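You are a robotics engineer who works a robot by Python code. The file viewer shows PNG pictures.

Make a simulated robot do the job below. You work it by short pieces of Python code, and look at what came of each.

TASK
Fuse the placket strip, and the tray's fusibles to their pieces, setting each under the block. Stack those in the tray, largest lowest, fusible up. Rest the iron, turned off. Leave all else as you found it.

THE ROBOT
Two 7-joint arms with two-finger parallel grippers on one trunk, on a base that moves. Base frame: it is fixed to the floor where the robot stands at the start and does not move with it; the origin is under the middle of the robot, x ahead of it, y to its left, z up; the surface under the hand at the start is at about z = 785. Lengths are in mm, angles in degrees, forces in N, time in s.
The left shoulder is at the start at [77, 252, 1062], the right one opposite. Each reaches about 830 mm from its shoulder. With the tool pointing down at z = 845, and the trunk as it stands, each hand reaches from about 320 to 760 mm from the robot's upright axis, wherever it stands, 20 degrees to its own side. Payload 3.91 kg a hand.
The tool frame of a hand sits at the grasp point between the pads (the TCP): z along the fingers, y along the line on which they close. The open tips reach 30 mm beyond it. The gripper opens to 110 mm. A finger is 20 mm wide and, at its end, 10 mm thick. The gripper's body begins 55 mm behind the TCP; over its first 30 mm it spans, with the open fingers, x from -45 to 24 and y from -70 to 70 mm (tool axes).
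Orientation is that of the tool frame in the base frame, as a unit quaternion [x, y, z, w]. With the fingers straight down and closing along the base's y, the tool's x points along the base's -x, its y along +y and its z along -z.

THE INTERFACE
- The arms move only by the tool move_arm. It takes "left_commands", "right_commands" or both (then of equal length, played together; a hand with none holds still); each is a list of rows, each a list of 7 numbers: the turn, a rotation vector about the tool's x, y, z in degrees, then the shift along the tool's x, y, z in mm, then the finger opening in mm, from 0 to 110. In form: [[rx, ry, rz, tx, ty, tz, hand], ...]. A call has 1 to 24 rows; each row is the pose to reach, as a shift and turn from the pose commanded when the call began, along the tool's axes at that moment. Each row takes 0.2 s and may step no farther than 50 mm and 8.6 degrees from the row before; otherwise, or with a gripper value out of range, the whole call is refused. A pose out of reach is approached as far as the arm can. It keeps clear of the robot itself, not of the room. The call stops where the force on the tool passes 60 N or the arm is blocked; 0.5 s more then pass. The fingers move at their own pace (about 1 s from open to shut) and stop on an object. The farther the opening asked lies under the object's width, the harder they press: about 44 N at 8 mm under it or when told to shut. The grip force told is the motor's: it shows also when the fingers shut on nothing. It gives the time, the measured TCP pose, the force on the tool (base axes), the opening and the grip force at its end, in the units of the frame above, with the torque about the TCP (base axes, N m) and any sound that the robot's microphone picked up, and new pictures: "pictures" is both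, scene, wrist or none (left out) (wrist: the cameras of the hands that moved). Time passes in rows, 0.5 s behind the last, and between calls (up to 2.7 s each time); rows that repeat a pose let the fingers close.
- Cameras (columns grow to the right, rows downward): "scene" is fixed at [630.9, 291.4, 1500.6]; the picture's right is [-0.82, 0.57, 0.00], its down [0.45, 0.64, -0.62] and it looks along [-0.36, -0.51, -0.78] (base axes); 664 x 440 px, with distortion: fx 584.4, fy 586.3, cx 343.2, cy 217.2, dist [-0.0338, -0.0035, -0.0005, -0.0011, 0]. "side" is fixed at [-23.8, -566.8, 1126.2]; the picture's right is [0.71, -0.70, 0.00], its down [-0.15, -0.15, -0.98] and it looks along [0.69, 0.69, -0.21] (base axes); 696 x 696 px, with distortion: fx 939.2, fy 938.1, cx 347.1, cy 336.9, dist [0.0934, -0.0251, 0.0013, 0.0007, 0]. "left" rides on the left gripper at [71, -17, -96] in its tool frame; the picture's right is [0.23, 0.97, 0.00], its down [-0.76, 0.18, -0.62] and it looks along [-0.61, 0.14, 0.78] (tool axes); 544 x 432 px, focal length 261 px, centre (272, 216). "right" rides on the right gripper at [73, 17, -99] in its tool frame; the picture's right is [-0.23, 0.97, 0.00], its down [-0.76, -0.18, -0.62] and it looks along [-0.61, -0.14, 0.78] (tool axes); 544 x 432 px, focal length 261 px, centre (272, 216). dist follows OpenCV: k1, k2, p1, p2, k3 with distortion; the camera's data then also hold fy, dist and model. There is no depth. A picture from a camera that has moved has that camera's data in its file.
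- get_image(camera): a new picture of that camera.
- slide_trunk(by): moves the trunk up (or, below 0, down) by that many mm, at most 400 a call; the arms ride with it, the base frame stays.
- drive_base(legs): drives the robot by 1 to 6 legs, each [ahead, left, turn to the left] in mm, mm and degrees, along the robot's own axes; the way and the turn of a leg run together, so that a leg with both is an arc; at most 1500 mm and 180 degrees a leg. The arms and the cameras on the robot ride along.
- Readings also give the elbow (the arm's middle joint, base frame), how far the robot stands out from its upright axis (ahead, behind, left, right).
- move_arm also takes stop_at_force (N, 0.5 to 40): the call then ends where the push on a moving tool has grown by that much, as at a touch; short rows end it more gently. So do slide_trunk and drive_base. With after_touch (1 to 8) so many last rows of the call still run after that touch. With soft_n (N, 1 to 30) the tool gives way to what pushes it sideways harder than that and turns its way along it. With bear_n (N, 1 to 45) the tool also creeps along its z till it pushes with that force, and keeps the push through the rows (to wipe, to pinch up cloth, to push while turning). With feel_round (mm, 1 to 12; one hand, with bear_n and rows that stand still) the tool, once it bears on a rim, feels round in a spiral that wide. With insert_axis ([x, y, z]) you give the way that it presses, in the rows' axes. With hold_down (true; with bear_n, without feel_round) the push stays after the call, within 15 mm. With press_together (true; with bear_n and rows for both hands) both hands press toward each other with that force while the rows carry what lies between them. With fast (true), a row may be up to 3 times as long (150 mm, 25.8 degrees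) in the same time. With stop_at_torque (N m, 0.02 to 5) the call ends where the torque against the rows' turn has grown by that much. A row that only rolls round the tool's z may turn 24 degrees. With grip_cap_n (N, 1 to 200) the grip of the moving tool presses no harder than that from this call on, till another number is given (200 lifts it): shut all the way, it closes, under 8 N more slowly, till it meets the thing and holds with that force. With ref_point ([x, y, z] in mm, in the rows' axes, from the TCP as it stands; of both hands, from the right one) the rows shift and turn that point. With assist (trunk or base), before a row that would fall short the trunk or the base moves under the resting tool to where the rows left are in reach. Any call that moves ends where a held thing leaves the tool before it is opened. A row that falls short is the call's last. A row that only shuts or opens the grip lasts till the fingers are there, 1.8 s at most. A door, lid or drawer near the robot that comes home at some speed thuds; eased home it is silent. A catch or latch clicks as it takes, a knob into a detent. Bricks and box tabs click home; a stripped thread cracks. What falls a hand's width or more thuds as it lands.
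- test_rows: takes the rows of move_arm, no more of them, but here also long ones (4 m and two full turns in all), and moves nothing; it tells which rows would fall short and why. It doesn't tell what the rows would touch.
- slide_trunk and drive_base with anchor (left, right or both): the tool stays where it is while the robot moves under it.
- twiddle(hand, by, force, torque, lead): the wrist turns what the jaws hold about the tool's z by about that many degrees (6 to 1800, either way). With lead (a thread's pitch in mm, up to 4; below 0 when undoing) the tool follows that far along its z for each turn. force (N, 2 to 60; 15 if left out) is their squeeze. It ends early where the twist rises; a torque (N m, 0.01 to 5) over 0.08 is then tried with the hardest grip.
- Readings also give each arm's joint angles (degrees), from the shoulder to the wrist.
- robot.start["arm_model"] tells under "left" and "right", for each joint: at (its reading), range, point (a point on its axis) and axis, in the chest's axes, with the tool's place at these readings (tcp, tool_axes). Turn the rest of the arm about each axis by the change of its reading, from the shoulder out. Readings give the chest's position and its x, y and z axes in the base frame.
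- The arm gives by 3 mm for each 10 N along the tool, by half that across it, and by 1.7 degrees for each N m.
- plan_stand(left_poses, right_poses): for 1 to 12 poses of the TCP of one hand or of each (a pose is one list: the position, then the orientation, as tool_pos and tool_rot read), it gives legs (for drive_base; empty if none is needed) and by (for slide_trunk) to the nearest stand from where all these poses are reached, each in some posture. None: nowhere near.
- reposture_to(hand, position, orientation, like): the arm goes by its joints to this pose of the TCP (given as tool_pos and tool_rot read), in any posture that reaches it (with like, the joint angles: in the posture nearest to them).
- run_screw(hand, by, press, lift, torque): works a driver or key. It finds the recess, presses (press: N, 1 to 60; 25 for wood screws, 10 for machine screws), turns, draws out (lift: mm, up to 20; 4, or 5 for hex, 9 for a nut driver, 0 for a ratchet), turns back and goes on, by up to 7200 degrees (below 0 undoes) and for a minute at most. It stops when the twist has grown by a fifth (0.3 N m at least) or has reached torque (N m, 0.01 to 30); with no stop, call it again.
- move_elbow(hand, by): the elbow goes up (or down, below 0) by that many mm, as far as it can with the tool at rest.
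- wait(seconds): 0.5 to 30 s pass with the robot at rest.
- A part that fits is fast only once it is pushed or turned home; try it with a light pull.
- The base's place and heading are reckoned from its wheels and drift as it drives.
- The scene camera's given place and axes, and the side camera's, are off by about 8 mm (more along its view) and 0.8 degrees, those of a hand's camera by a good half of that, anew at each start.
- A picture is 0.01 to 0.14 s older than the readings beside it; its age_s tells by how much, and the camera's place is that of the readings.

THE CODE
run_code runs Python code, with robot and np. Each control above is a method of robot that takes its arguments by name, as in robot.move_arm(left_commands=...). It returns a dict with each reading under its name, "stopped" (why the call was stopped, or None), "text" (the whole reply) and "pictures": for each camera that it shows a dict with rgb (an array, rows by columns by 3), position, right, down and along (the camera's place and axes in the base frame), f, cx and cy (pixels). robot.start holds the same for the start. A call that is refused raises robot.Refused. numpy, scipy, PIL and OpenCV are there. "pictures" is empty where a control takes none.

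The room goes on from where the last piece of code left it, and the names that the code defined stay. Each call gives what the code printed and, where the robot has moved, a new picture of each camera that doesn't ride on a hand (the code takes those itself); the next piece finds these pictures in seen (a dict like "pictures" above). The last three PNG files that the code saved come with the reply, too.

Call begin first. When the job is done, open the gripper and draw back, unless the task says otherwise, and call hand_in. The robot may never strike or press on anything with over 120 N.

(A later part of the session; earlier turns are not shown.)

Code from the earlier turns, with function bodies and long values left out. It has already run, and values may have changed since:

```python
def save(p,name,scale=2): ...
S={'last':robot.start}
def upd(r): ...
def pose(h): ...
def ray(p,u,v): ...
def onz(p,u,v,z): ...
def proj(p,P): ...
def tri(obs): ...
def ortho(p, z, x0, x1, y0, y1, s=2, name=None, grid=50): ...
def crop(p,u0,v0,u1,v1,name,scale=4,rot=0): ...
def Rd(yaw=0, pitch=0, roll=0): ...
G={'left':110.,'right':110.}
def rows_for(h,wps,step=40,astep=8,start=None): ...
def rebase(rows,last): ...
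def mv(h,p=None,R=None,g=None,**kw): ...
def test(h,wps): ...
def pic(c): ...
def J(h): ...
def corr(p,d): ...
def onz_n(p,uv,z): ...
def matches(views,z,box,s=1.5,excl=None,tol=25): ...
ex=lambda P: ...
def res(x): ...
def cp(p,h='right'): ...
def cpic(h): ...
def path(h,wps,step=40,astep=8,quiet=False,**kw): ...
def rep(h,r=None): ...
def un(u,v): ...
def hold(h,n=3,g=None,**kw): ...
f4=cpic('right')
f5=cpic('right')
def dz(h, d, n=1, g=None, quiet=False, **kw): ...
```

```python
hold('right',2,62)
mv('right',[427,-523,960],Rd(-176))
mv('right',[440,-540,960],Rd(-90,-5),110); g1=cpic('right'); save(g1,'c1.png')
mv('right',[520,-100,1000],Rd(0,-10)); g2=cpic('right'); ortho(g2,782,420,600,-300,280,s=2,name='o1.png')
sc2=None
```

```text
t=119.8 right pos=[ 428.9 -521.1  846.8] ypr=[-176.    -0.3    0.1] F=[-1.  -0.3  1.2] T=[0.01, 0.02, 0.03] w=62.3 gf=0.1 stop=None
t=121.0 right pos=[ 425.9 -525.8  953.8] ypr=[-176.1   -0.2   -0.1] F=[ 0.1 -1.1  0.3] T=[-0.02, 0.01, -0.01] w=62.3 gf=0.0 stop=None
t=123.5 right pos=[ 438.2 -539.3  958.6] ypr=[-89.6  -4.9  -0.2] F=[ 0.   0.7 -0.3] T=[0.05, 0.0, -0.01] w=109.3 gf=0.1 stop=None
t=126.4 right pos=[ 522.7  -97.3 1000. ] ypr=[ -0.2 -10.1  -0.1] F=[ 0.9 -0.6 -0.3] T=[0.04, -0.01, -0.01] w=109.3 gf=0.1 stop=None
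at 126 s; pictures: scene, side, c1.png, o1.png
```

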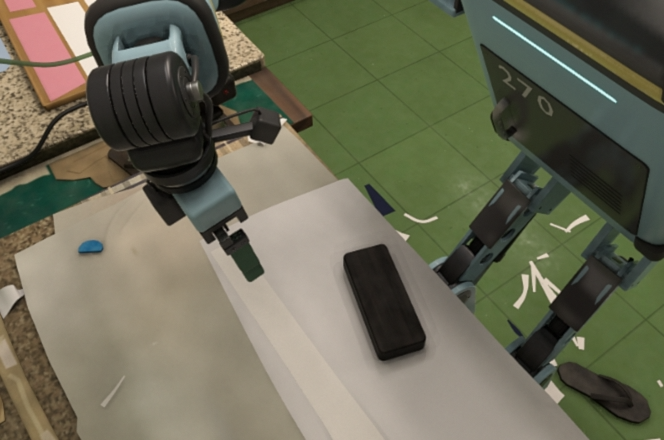

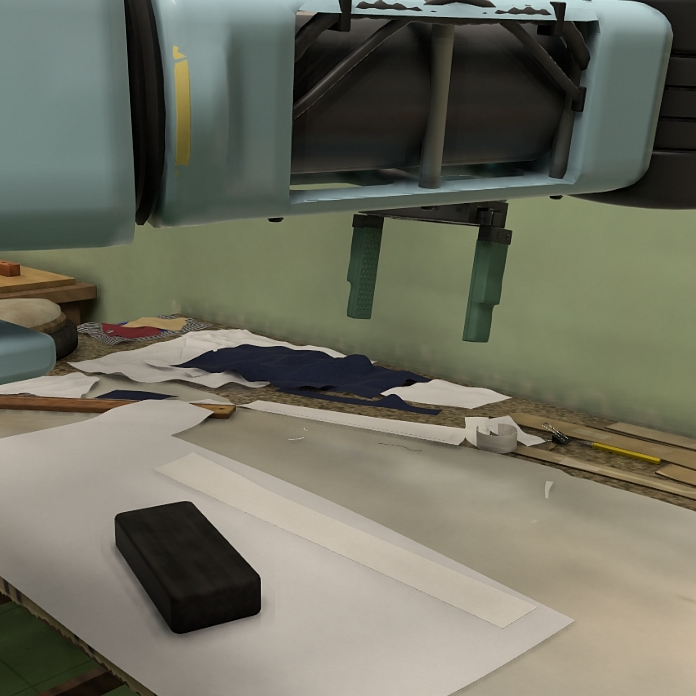

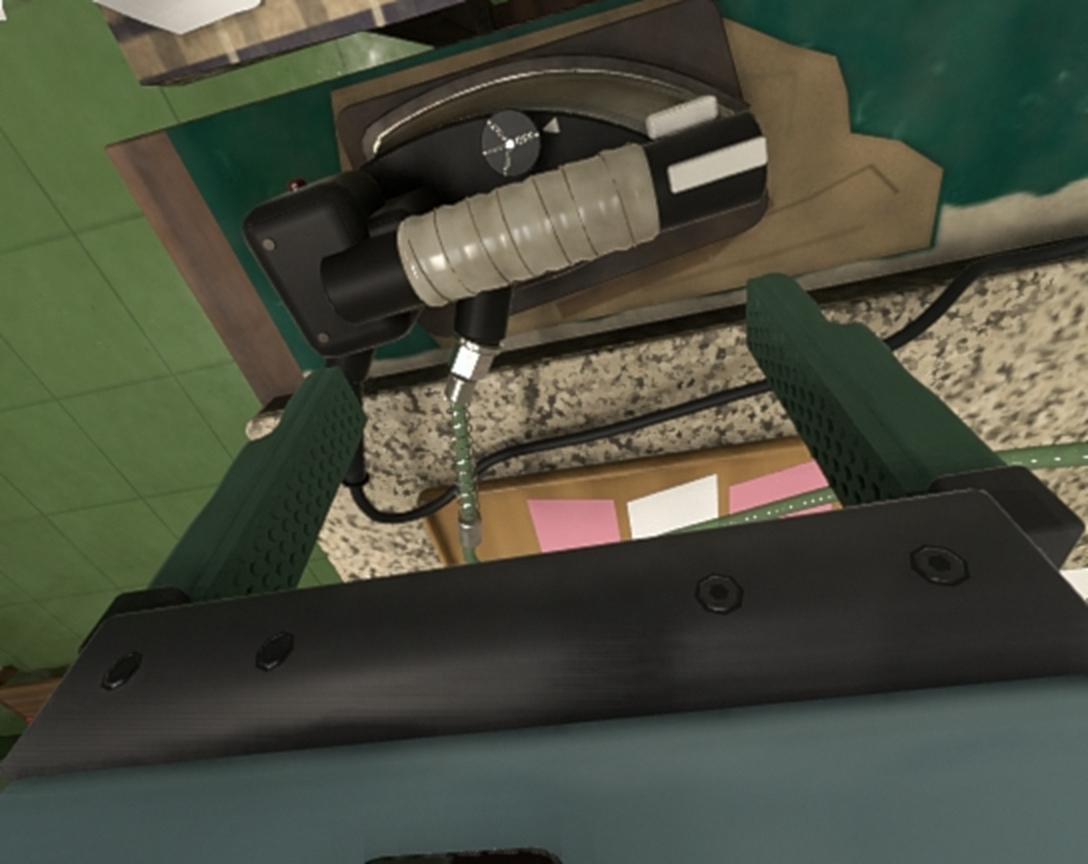

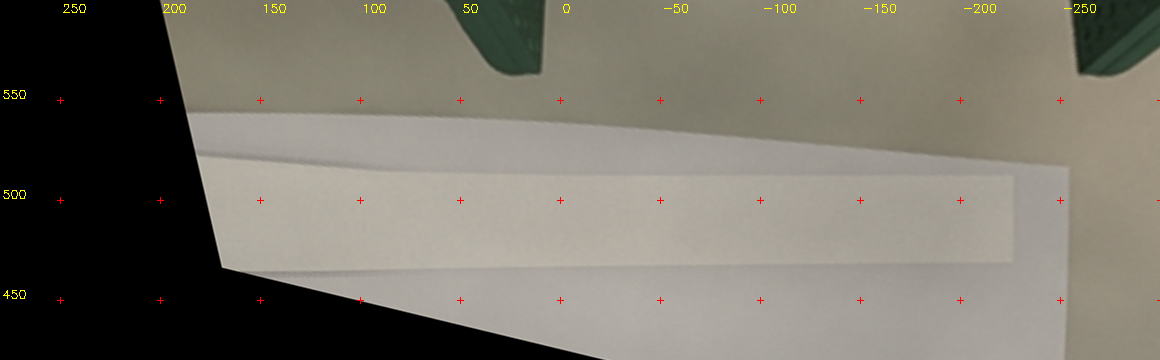

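```python
mv('right',[550,-150,860],Rd(0,-10)); g3=cpic('right'); save(g3,'c1.png')
mv('right',[550,100,880],Rd(0,-10)); g4=cpic('right'); save(g4,'c2.png')
mv('right',[520,30,1000],Rd(0,-10)); g5=cpic('right'); ortho(g5,782,420,600,-300,280,s=2,name='o1.png')
mv('right',[470,-330,1020],Rd(-45,0))
```

```text
t=127.7 right pos=[ 547.7 -151.5  860.8] ypr=[ -0.1 -10.3  -0.1] F=[-0.4  0.6  0.1] T=[-0.01, 0.02, 0.0] w=109.3 gf=0.0 stop=None
t=129.5 right pos=[550.3  98.9 880.6] ypr=[ -0.1 -10.    0.2] F=[-0.6 -0.3 -0.1] T=[0.01, 0.05, -0.01] w=109.3 gf=0.1 stop=None
t=130.8 right pos=[521.6  29.4 999.9] ypr=[ 0.2 -9.8  0. ] F=[ 0.6 -0.2 -0.1] T=[-0.01, 0.03, 0.0] w=109.3 gf=0.0 stop=None
t=133.2 right pos=[ 469. -331. 1019.] ypr=[-44.9  -0.3  -0.2] F=[0.  0.  0.1] T=[-0.01, 0.04, 0.01] w=109.3 gf=0.1 stop=None
at 133 s; pictures: scene, side, c1.png, c2.png, o1.png
```

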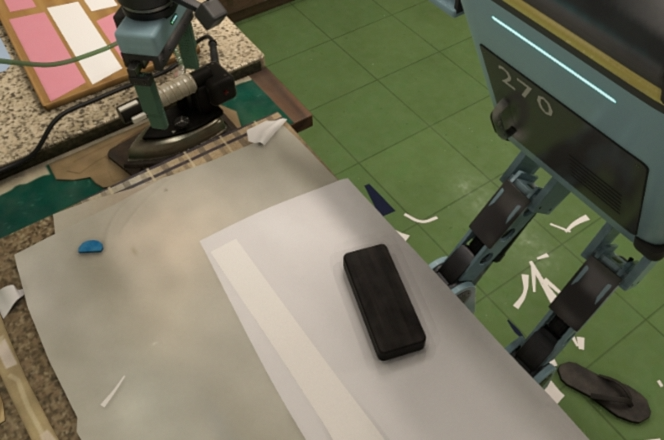

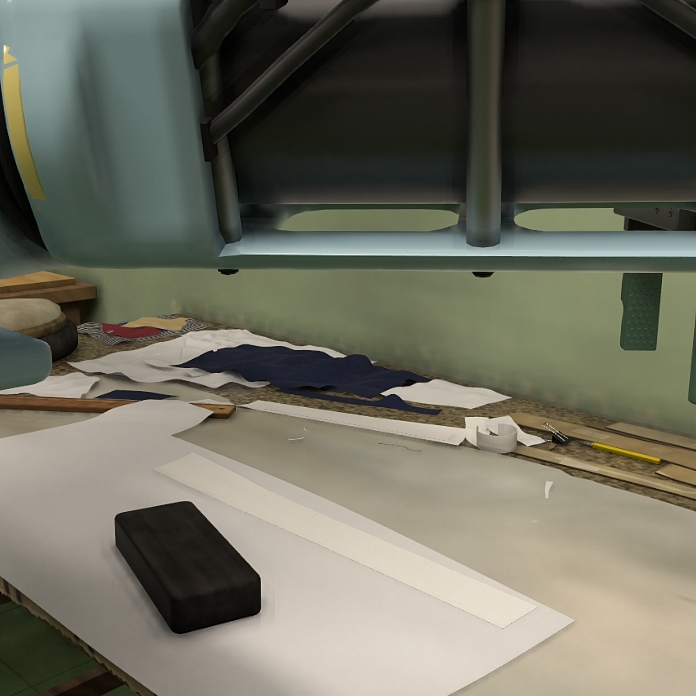

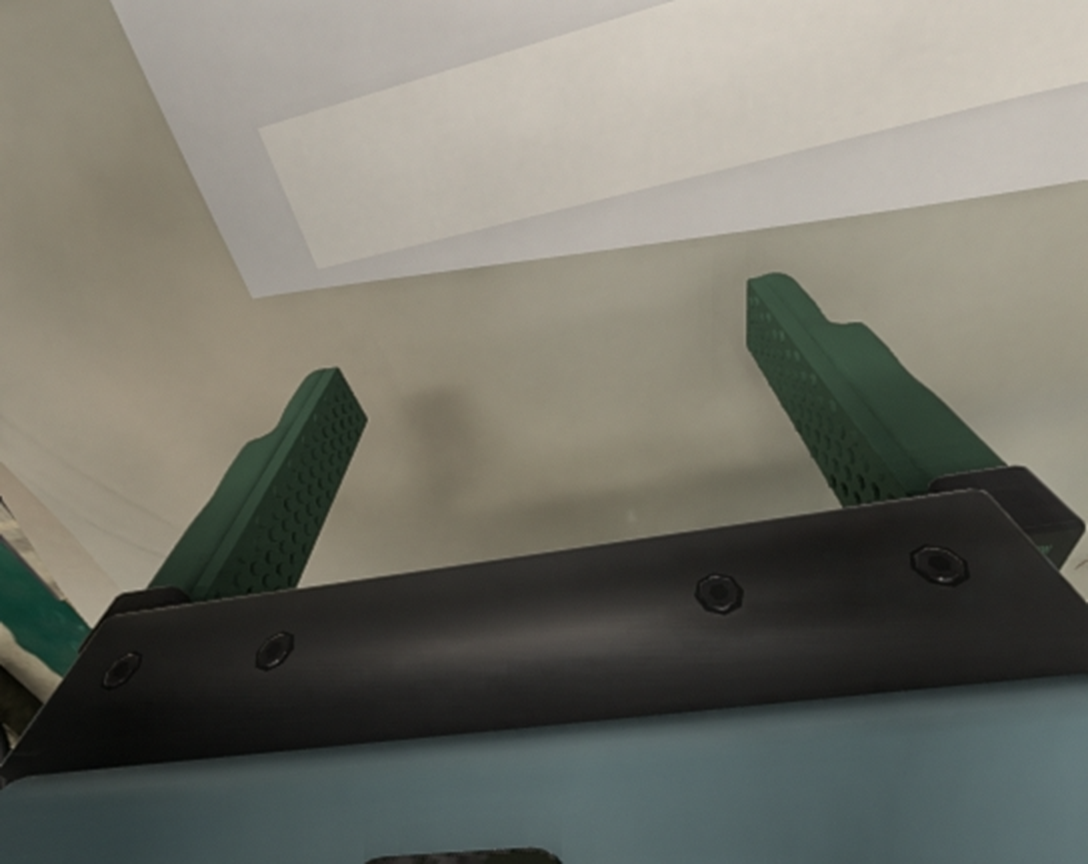

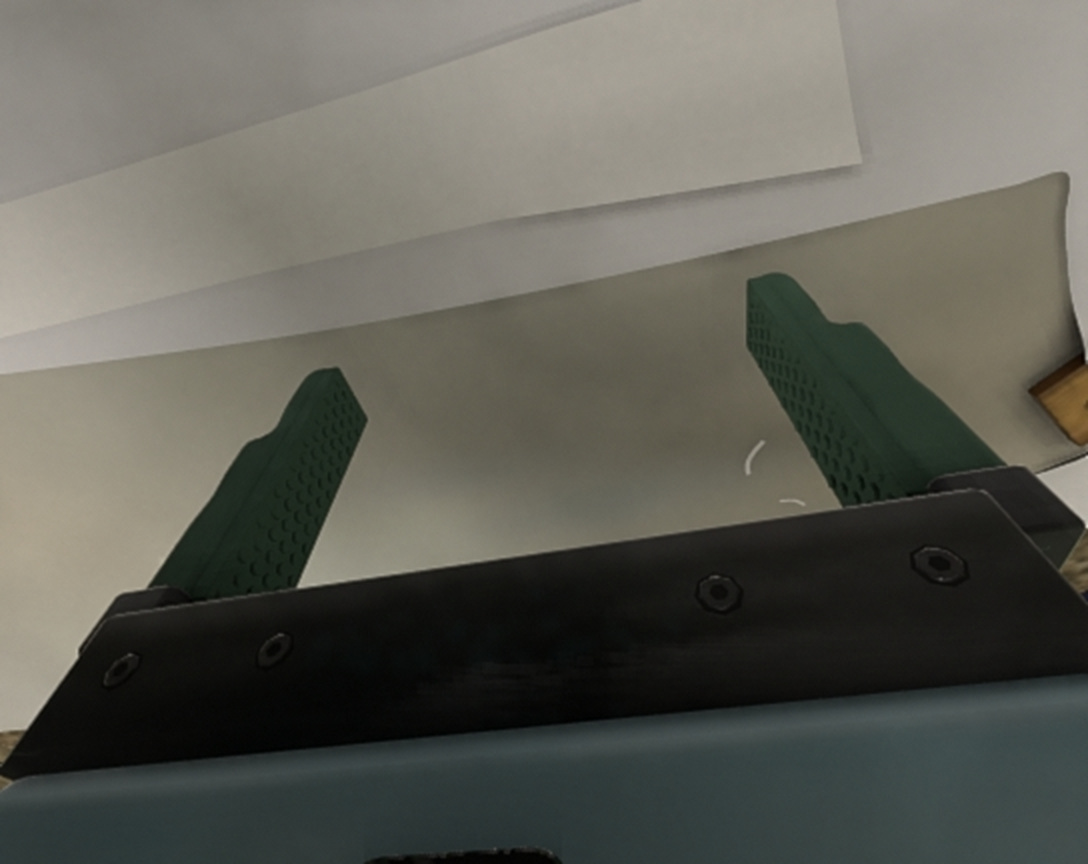

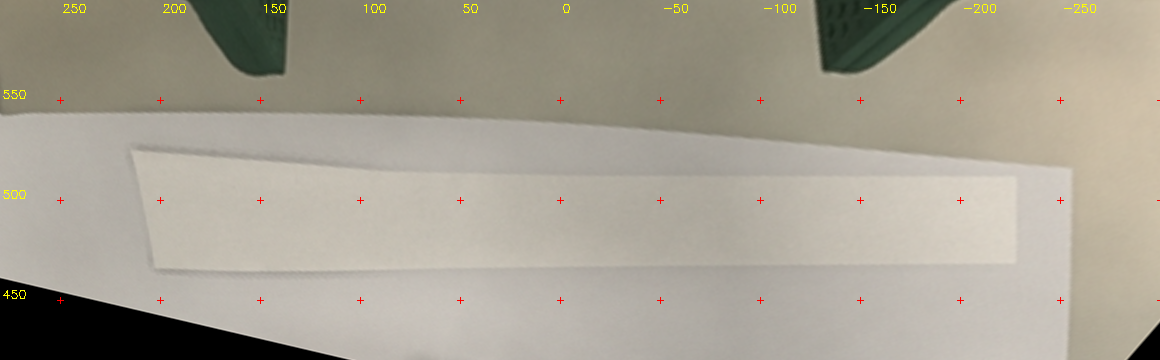

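```python
def tipto(tip,R,ext=30): return np.array(tip,float)-R.apply([0,0,ext])
Dg=np.array([428.5,-497.5,803])
for yaw in (-56,-86,-116):
    R=Rd(yaw,40); test('right',[(tipto(Dg,R,100),R),(tipto(Dg,R,25),R)])
mv('right',[428,-520,930],Rd(-86,0),60); h1=cpic('right'); save(h1,'c1.png')
R=Rd(-86,40); mv('right',tipto(Dg,R,110),R,50); h2=cpic('right'); save(h2,'c2.png')
J('right')
print(proj(h1,Dg)*2,proj(h2,Dg)*2)
```

```text
every row is in reach
every row is in reach
every row is in reach
t=134.9 right pos=[ 429.8 -520.2  930.5] ypr=[-86.2   0.    0.6] F=[-0.4 -0.3 -1.2] T=[-0.04, -0.03, -0.03] w=60.0 gf=0.0 stop=None
t=136.3 right pos=[ 422.2 -425.6  886.8] ypr=[-85.9  40.2  -0.1] F=[ 0.1 -0.1 -0.2] T=[0.0, 0.03, -0.02] w=50.0 gf=0.0 stop=None
right [100.5, 65.0, -90.3, 120.9, -128.6, 112.7, -40.1] elbow [226.3, -542.0, 1086.4] chest [45.1, 1.0, 1144.9] base [-1.6, -0.5, -0.2]
[[526.8 181.5]] [[544.6 251.9]]
at 136 s; pictures: scene, side, c1.png, c2.png
```

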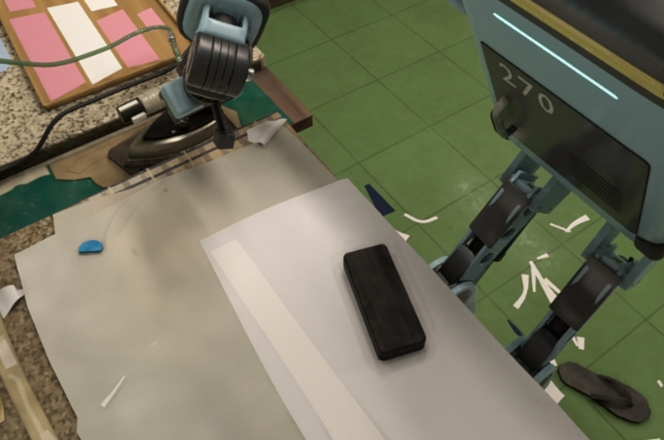

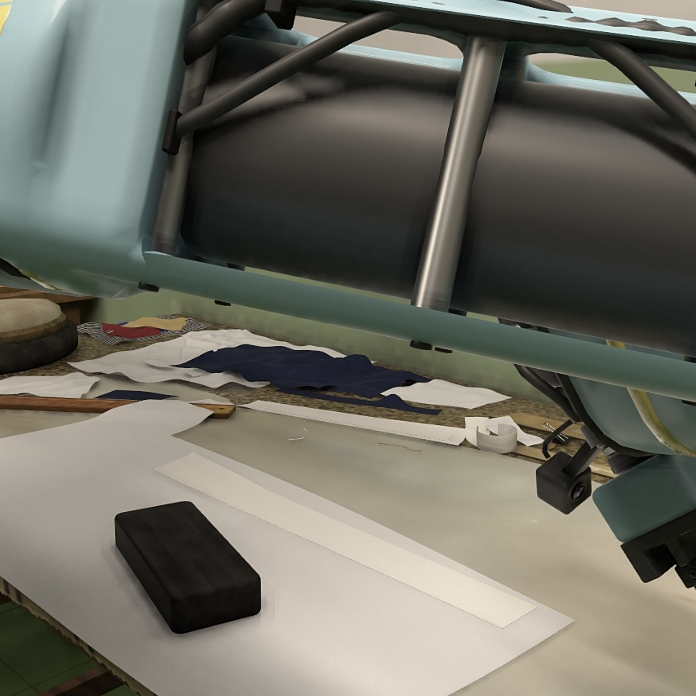

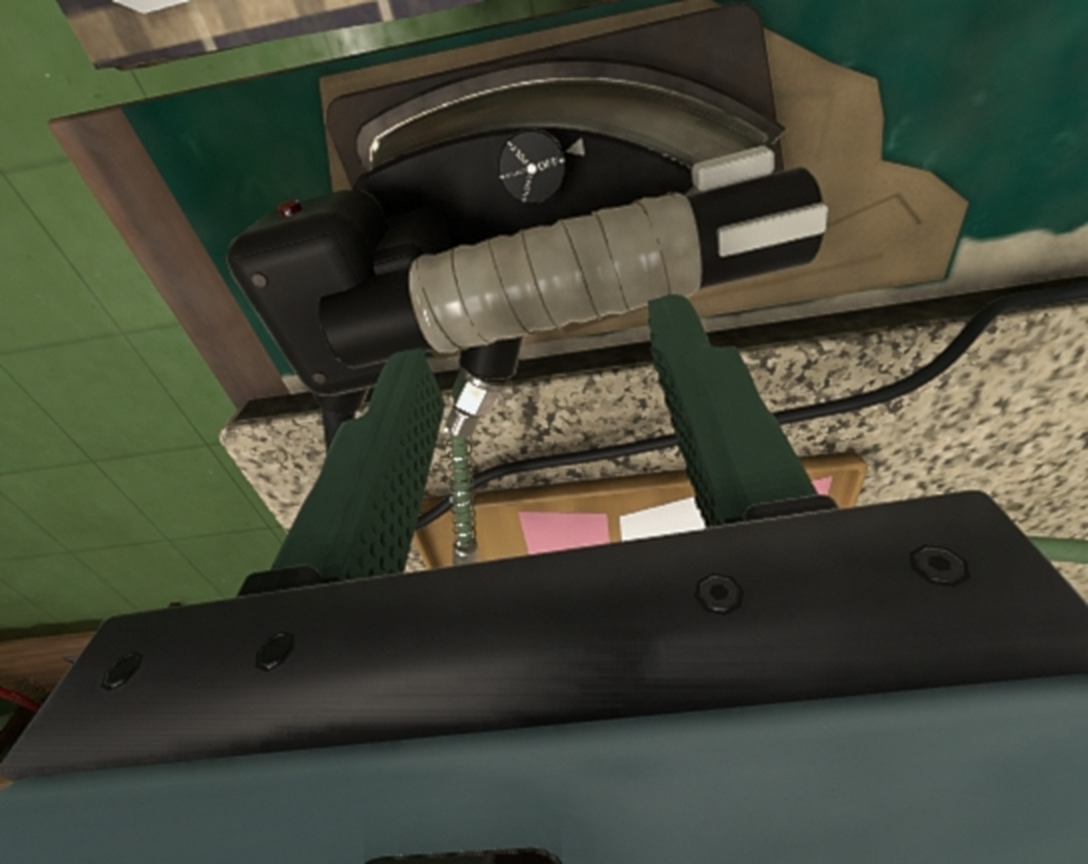

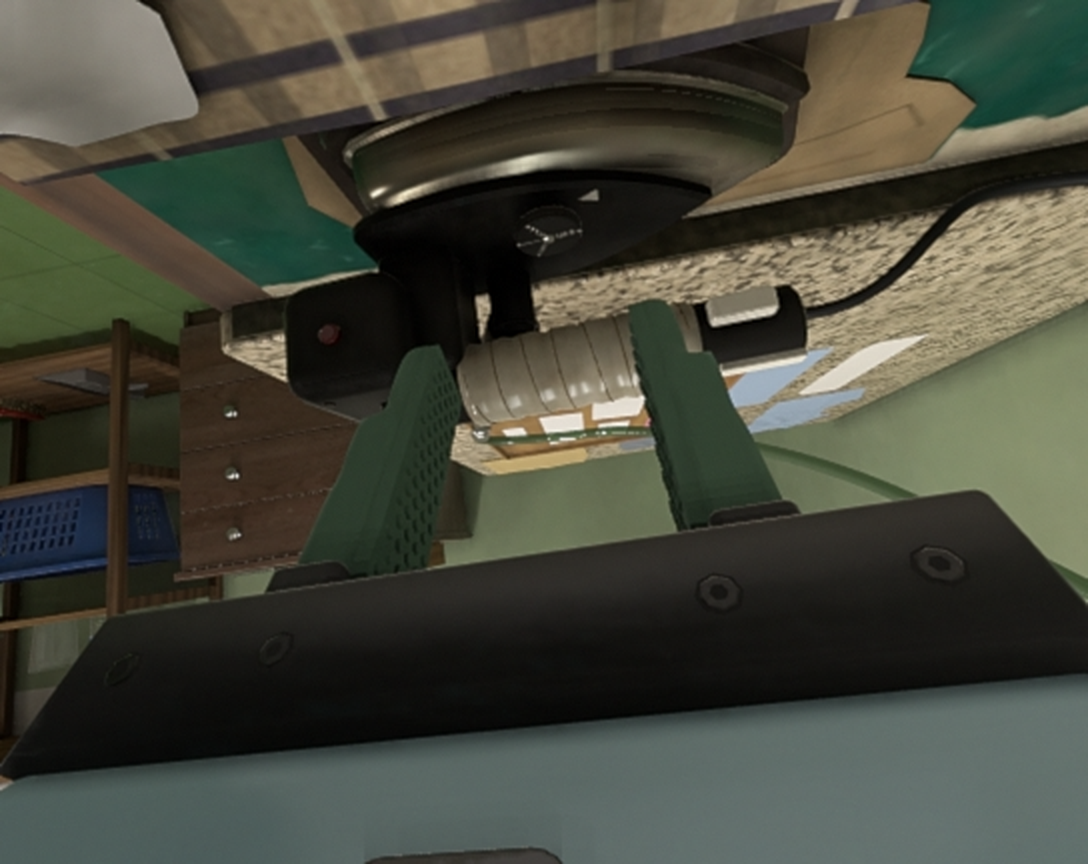

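```python
Dd,e=tri([(h1,531/2,168/2),(h2,546/2,238/2),(g1,510/2,144/2)]); print(Dd,e)
print('mark',tri([(h1,577/2,147/2),(h2,591/2,196/2),(g1,553/2,125/2)]))
print('nose',tri([(h1,784/2,129/2),(h2,808/2,92/2)]))
print('btn',tri([(h1,720/2,242/2),(g1,670/2,180/2)]))
print('screws',tri([(h1,259/2,280/2),(g1,268/2,244/2)]),tri([(h1,319/2,378/2),(g1,322/2,337/2)]))
print('lamp',tri([(h1,290/2,207/2),(h2,329/2,333/2)]))
crop(h2,225,70,325,150,'c1.png',9,180)
ortho(h1,738,300,600,-640,-420,s=3,name='o1.png')
```

```text
[ 430.3 -494.1  799.2] [0.6 0.4 0.3]
mark (array([ 449.9, -492.1,  786.5]), array([0.3, 0.1, 0.2]))
nose (array([ 547.7, -507.8,  747.8]), array([0.2, 0.2]))
btn (array([ 488.8, -512.8,  857.8]), array([0.6, 0.6]))
screws (array([ 330.8, -503.7,  846.4]), array([0.6, 0.6])) (array([ 335.1, -545. ,  848.6]), array([0.7, 0.7]))
lamp (array([ 343.4, -486.6,  825.6]), array([0.1, 0.1]))
at 136 s; pictures: c1.png, o1.png
```

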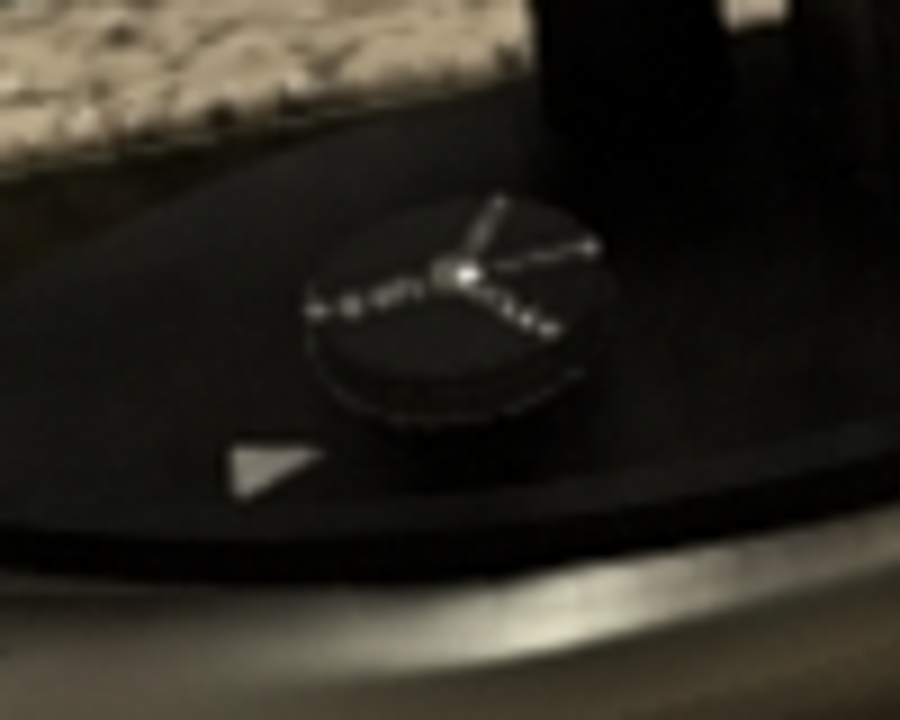

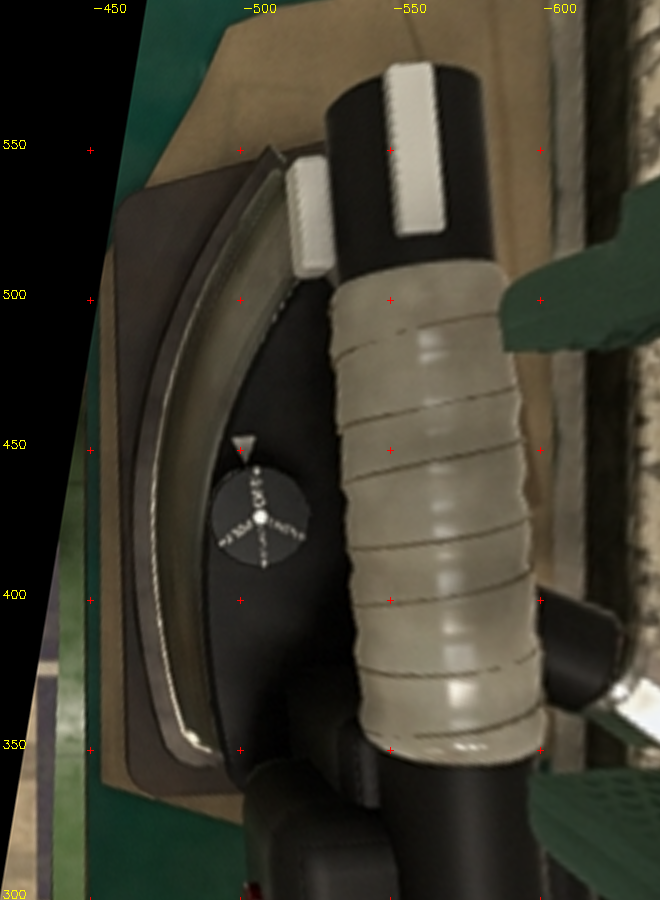

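```python
DP=np.array([3,0,25.])  # contact point in tool axes
def dialpose(D,yaw,back=0):
    R=Rd(yaw,40); return np.array(D)-R.apply(DP+[0,0,back]),R
Dc=Dd+[0,0,-2.5]
p,R=dialpose(Dc,-65.5,45); mv('right',p,R,38); mv('right',p,R,38)
h3=cpic('right'); save(h3,'c1.png'); print(proj(h3,Dd)*2)
p,R=dialpose(Dc,-65.5,0); mv('right',p,R,38,step=8,stop_at_force=3); print(p)
h4=cpic('right'); save(h4,'c2.png'); print(proj(h4,Dd)*2)
```

```text
t=137.4 right pos=[ 409.9 -455.7  852.7] ypr=[-64.9  39.8  -0.2] F=[ 0.5 -0.9  0.2] T=[-0.02, 0.02, 0.0] w=38.0 gf=0.0 stop=None
t=138.0 right pos=[ 413.6 -455.   851. ] ypr=[-65.5  40.1   0.1] F=[-0.3 -0.2  0.6] T=[-0.02, 0.02, 0.01] w=38.0 gf=0.0 stop=None
[[532.3 292.9]]
t=140.3 right pos=[ 425.4 -483.4  819.2] ypr=[-65.6  40.    0.1] F=[ 0.1 -0.2  0.8] T=[0.01, 0.01, 0.0] w=38.0 gf=0.0 stop=None
[ 424.6 -481.6  817.8]
[[531.  355.4]]
at 140 s; pictures: scene, side, c1.png, c2.png
```

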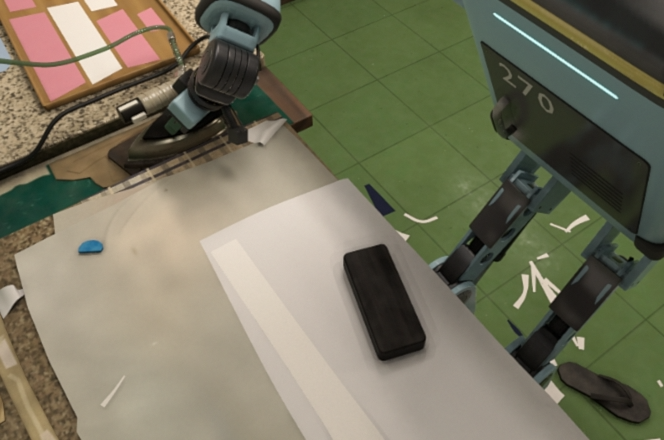

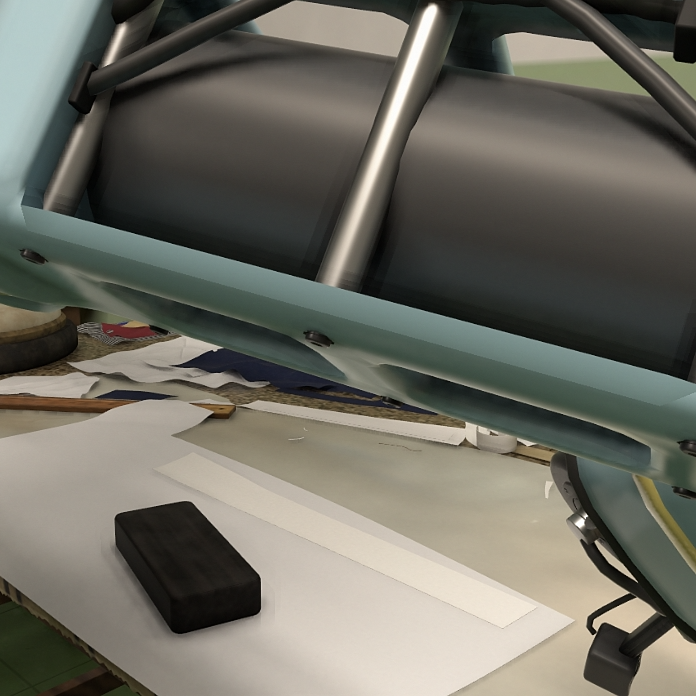

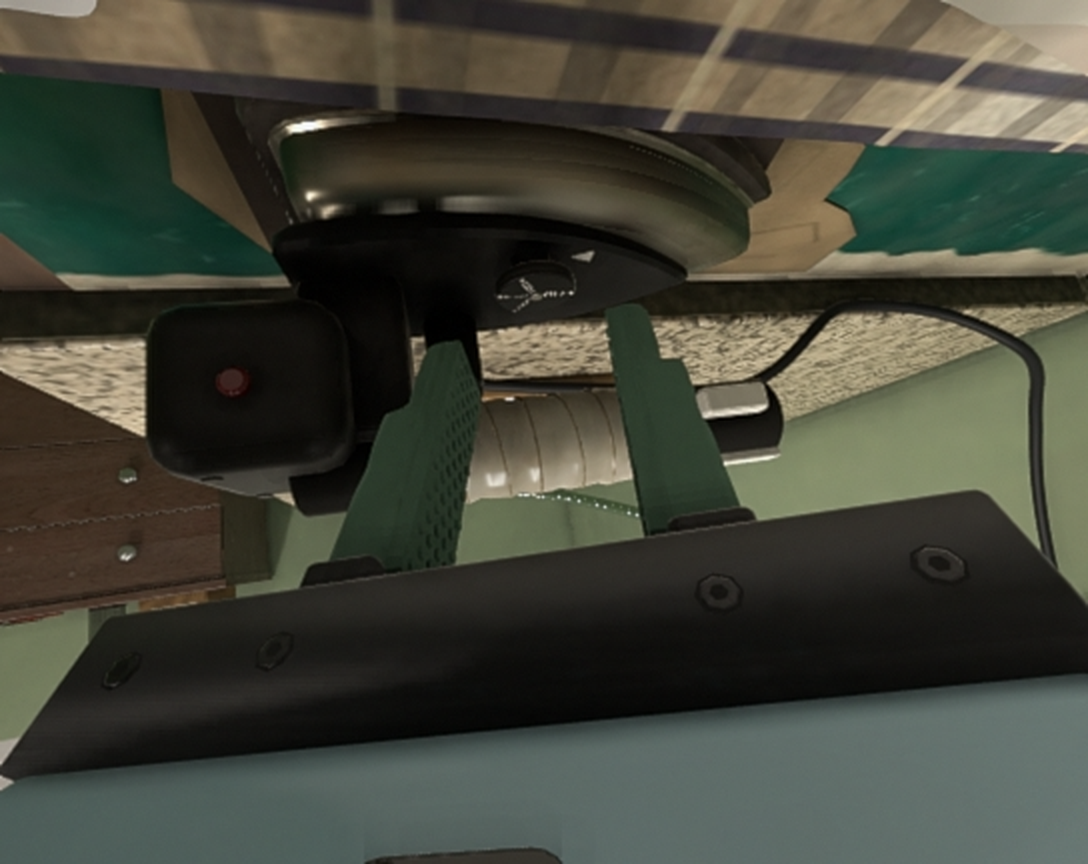

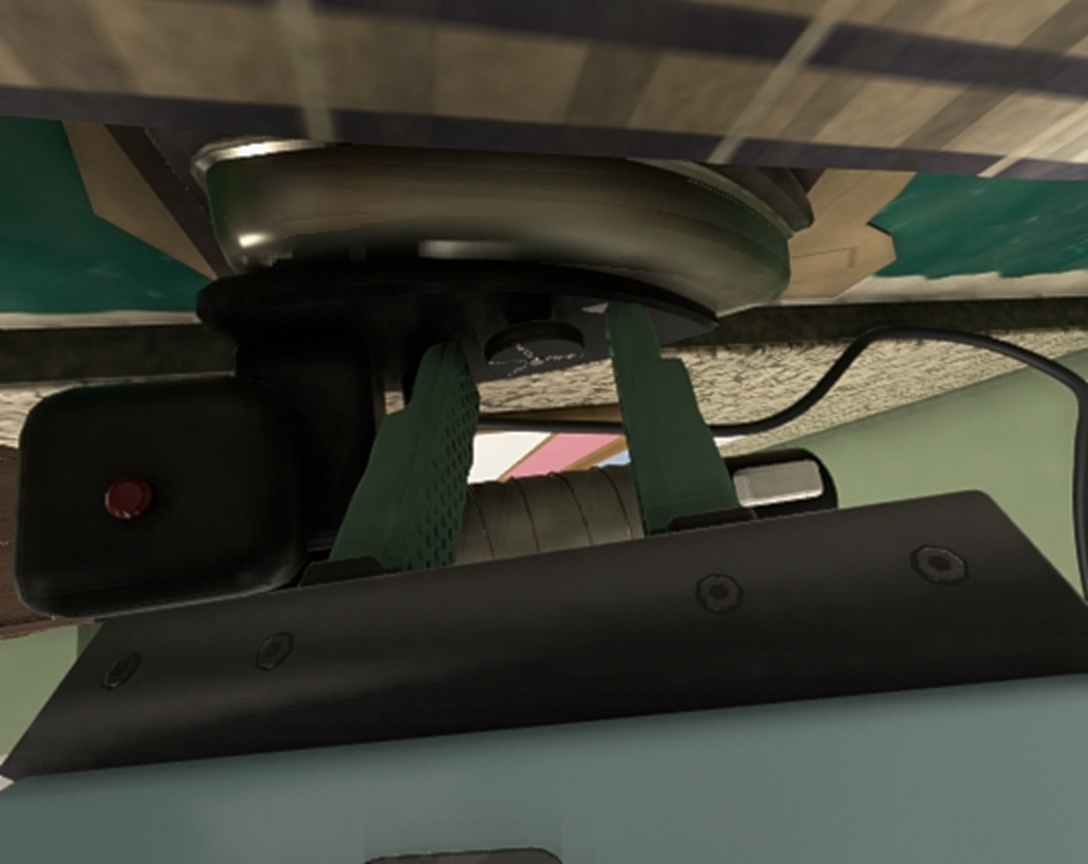

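```python
p,R=dialpose(Dc,-65.5,0); mv('right',p,R,38)
r=hold('right',3,0,grip_cap_n=12)
def dialturn(D,y0,y1,g,**kw):
    n=max(1,int(np.ceil(abs(y1-y0)/4)))
    p0,Ra=dialpose(D,y0)
    wps=[dialpose(D,y0+(y1-y0)*(i+1)/n)+(g,) for i in range(n)]
    rows,_=rows_for('right',wps,start=(p0,Ra))
    r=upd(robot.move_arm(right_commands=rows,**kw)); G['right']=g; rep('right',r); return r
if r['right_gripper_width']>18:
    dialturn(Dc,-65.5,-105.5,0,stop_at_force=12)
h5=cpic('right'); save(h5,'c1.png')
```

```text
t=140.8 right pos=[ 424.3 -479.5  818.2] ypr=[-65.6  40.1   0.1] F=[-0.1  0.5 -0.3] T=[0.0, 0.02, 0.01] w=38.0 gf=0.0 stop=None
t=142.4 right pos=[ 424.5 -479.6  818.4] ypr=[-65.5  39.9  -0.2] F=[-0.7  0.2  0.7] T=[0.03, -0.01, 0.01] w=26.7 gf=13.5 stop=None
t=144.8 right pos=[ 434.3 -478.6  818. ] ypr=[-105.8   39.9   -0.2] F=[ 2.9 -2.2  1.4] T=[-0.04, -0.03, 0.08] w=26.7 gf=12.9 stop=None
at 145 s; pictures: scene, side, c1.png
```

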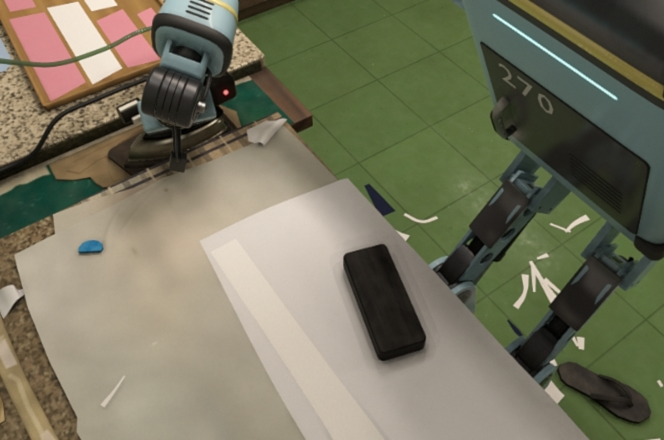

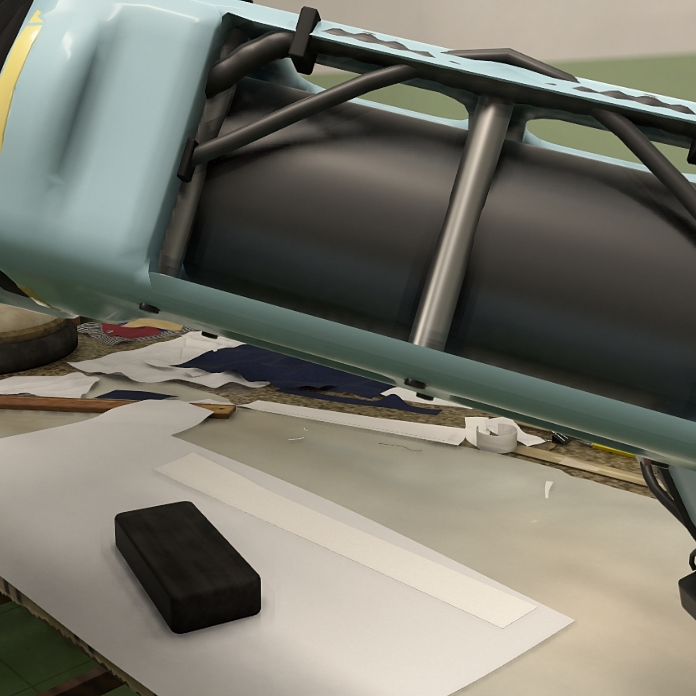

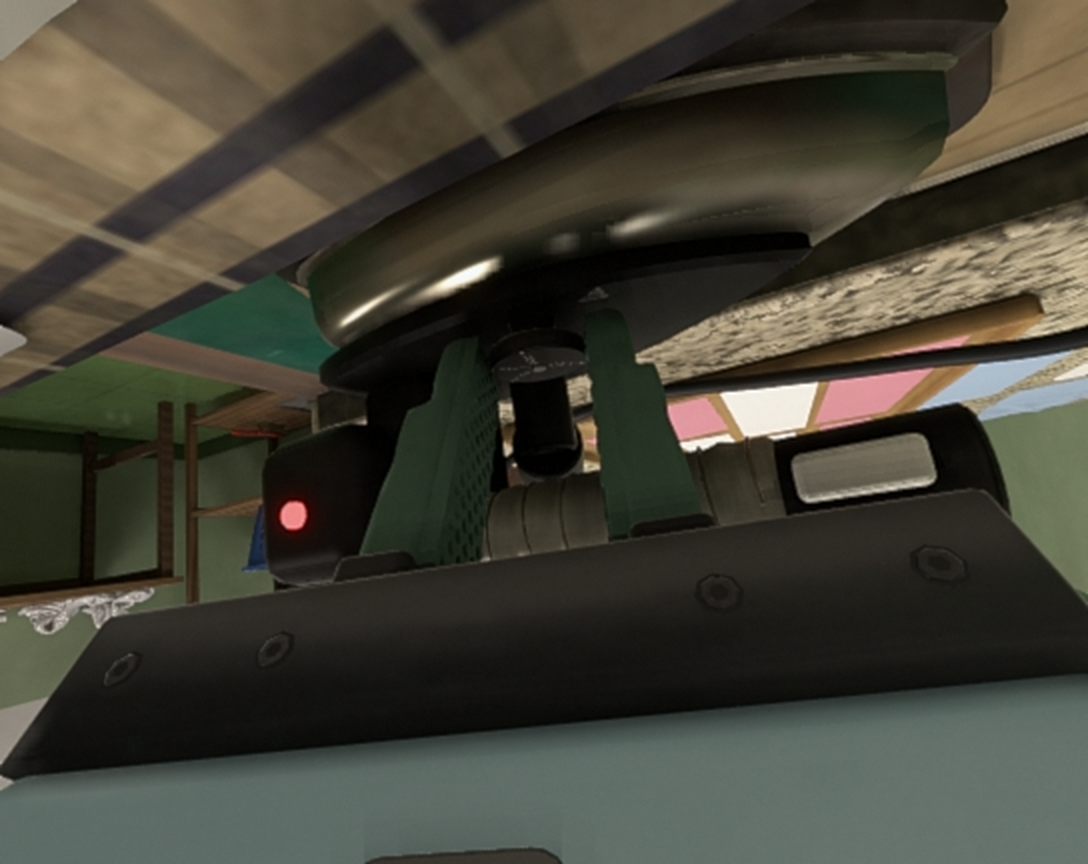

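```python
T_on=144
for k in range(2):
    hold('right',1,36)
    dialturn(Dc,-105.5,-65.5,36)
    r=hold('right',2,0,grip_cap_n=12)
    r=dialturn(Dc,-65.5,-105.5,0,stop_at_force=12)
    if r['stopped']: break
hold('right',1,38)
dialturn(Dc,-105.5,-85.5,38)
p,R=dialpose(Dc,-85.5,90); mv('right',p,R,38)
mv('right',[430,-515,915],Rd(-85.5,0),60); h6=cpic('right')
ortho(h6,799,405,460,-520,-468,s=14,name='c1.png',grid=0)
```

```text
t=145.5 right pos=[ 433.3 -478.8  816.1] ypr=[-105.8   39.9   -0.2] F=[ 0.5 -0.2  0.6] T=[0.03, 0.01, 0.05] w=36.0 gf=0.0 stop=None
t=148.3 right pos=[ 424.8 -480.8  817.5] ypr=[-65.8  40.2  -0.3] F=[-0.9  0.   0.2] T=[-0.01, -0.01, 0.0] w=36.0 gf=0.0 stop=None
t=149.7 right pos=[ 425.1 -480.7  818. ] ypr=[-65.8  40.   -0.1] F=[-1.2 -0.9 -0.2] T=[-0.03, 0.04, -0.01] w=26.5 gf=12.1 stop=None
t=152.1 right pos=[ 433.9 -479.6  816.8] ypr=[-105.7   39.9   -0.5] F=[-0.2 -0.9 -0.1] T=[0.01, -0.01, -0.02] w=26.5 gf=12.3 stop=None
t=152.6 right pos=[ 434.  -479.5  816.8] ypr=[-105.8   39.8   -0.3] F=[ 0.1  0.3 -0.1] T=[0.0, 0.01, -0.01] w=35.7 gf=0.1 stop=None
t=154.9 right pos=[ 425.  -482.2  818.4] ypr=[-65.9  39.7  -0.2] F=[-0.3  0.1 -0.4] T=[0.01, 0.01, -0.01] w=35.7 gf=0.1 stop=None
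t=156.2 right pos=[ 424.9 -482.1  818.3] ypr=[-65.6  39.7  -0.1] F=[-0.5  0.6  0.1] T=[0.01, 0.02, 0.01] w=26.5 gf=12.6 stop=None
t=158.6 right pos=[ 435.2 -480.7  816.9] ypr=[-105.6   40.    -0.5] F=[-1.1  0.2  0.3] T=[0.02, -0.07, 0.0] w=26.5 gf=13.3 stop=None
t=159.1 right pos=[ 435.4 -480.6  816.9] ypr=[-105.7   39.9   -0.6] F=[0.5 0.1 1. ] T=[0.01, 0.03, 0.01] w=37.6 gf=0.1 stop=None
t=160.5 right pos=[ 430.4 -480.4  817.1] ypr=[-85.7  40.   -0.4] F=[ 0.3 -0.5  0.3] T=[-0.02, -0.04, -0.02] w=37.6 gf=0.0 stop=None
t=161.6 right pos=[ 422.7 -423.   886.6] ypr=[-85.5  40.2   0.2] F=[-0.9 -0.4 -0.2] T=[-0.02, 0.01, -0.02] w=37.6 gf=0.1 stop=None
t=163.3 right pos=[ 431.3 -514.2  915.7] ypr=[-85.2  -0.5   0.2] F=[0.2 0.8 0.5] T=[0.0, 0.0, 0.02] w=59.4 gf=0.0 stop=None
at 163 s; pictures: scene, side, c1.png
```

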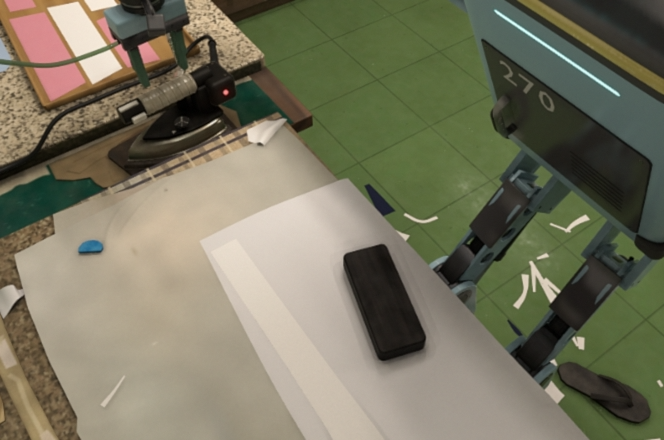

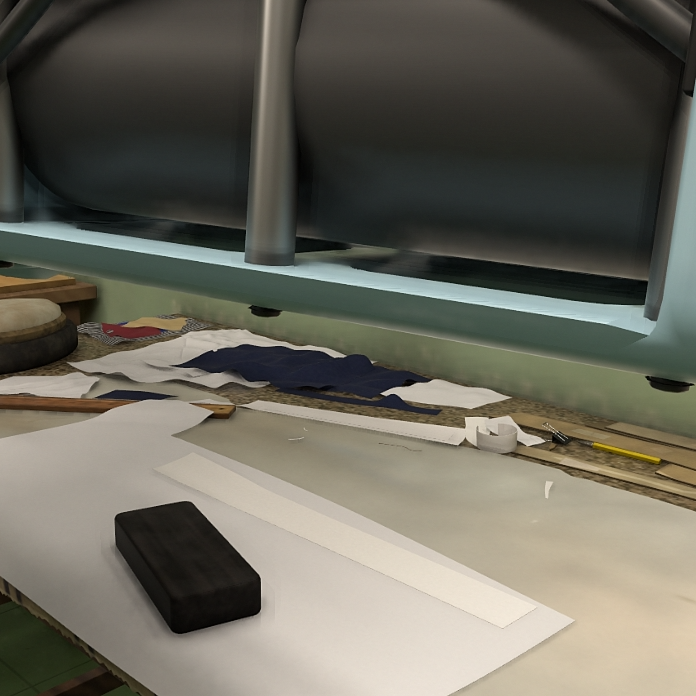

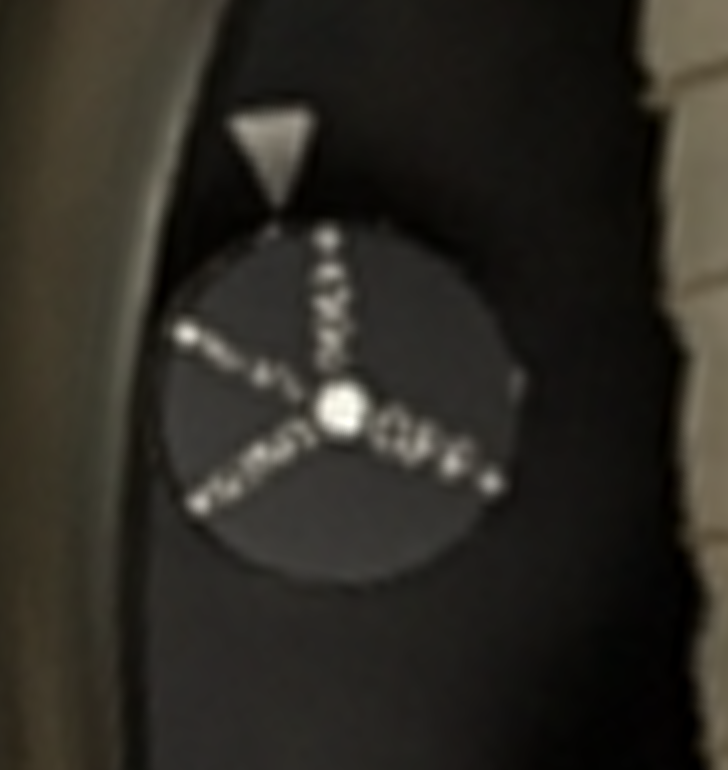

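```python
def lamp():
    s=pic('scene'); t=s['rgb'][80:105,215:240].astype(int); return int((t[...,0]-(t[...,1]+t[...,2])/2).max()), int(t[...,0].max())
LAMP=[]
def loglamp(): 
    LAMP.append((S['last']['time_s'],lamp())); return LAMP[-1]
print(loglamp())
mv('right',[425,-524,960],Rd(-175.5),62,quiet=True)
test('left',[([420,150,1000],Rd(-60)),([356,-10,920],Rd(-106)),([356,-10,820],Rd(-106)),([495,140,830],Rd(-90)),([490,-160,830],Rd(-90))])
mv('left',[500,150,980],Rd(0,-10)); k1=pic('left'); print(loglamp())
mv('left',[480,30,980],Rd(-60,-10)); k2=pic('left'); print(loglamp())
mv('left',[370,-30,960],Rd(-106,-10)); k3=pic('left'); print(loglamp())
save(k1,'c1.png');save(k2,'c2.png');save(k3,'c3.png'); J('left')
```

```text
(163.3, (104, 250))
every row is in reach
t=167.9 left pos=[501.9 152.  978.8] ypr=[  0.1 -10.1   0. ] F=[ 0.  -1.2 -0.4] T=[-0.01, 0.0, -0.03] w=109.9 gf=0.1 stop=None
(167.9, (105, 250))
t=170.0 left pos=[477.9  28.8 980.4] ypr=[-60.1  -9.7   0.1] F=[ 0.   0.8 -0.2] T=[-0.03, -0.04, 0.01] w=109.9 gf=0.1 stop=None
(170.0, (104, 250))
t=171.7 left pos=[370.3 -31.3 961. ] ypr=[-106.3  -10.1   -0.5] F=[ 0.8 -0.1  0.7] T=[-0.01, 0.01, -0.01] w=109.9 gf=0.0 stop=None
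(171.7, (103, 249))
left [119.3, 3.7, -91.1, 105.6, 92.1, -98.5, -4.3] elbow [394.5, 243.6, 1155.6] chest [44.9, -0.9, 1146.9] base [-1.6, -0.5, -0.2]
at 172 s; pictures: scene, side, c1.png, c2.png, c3.png
```

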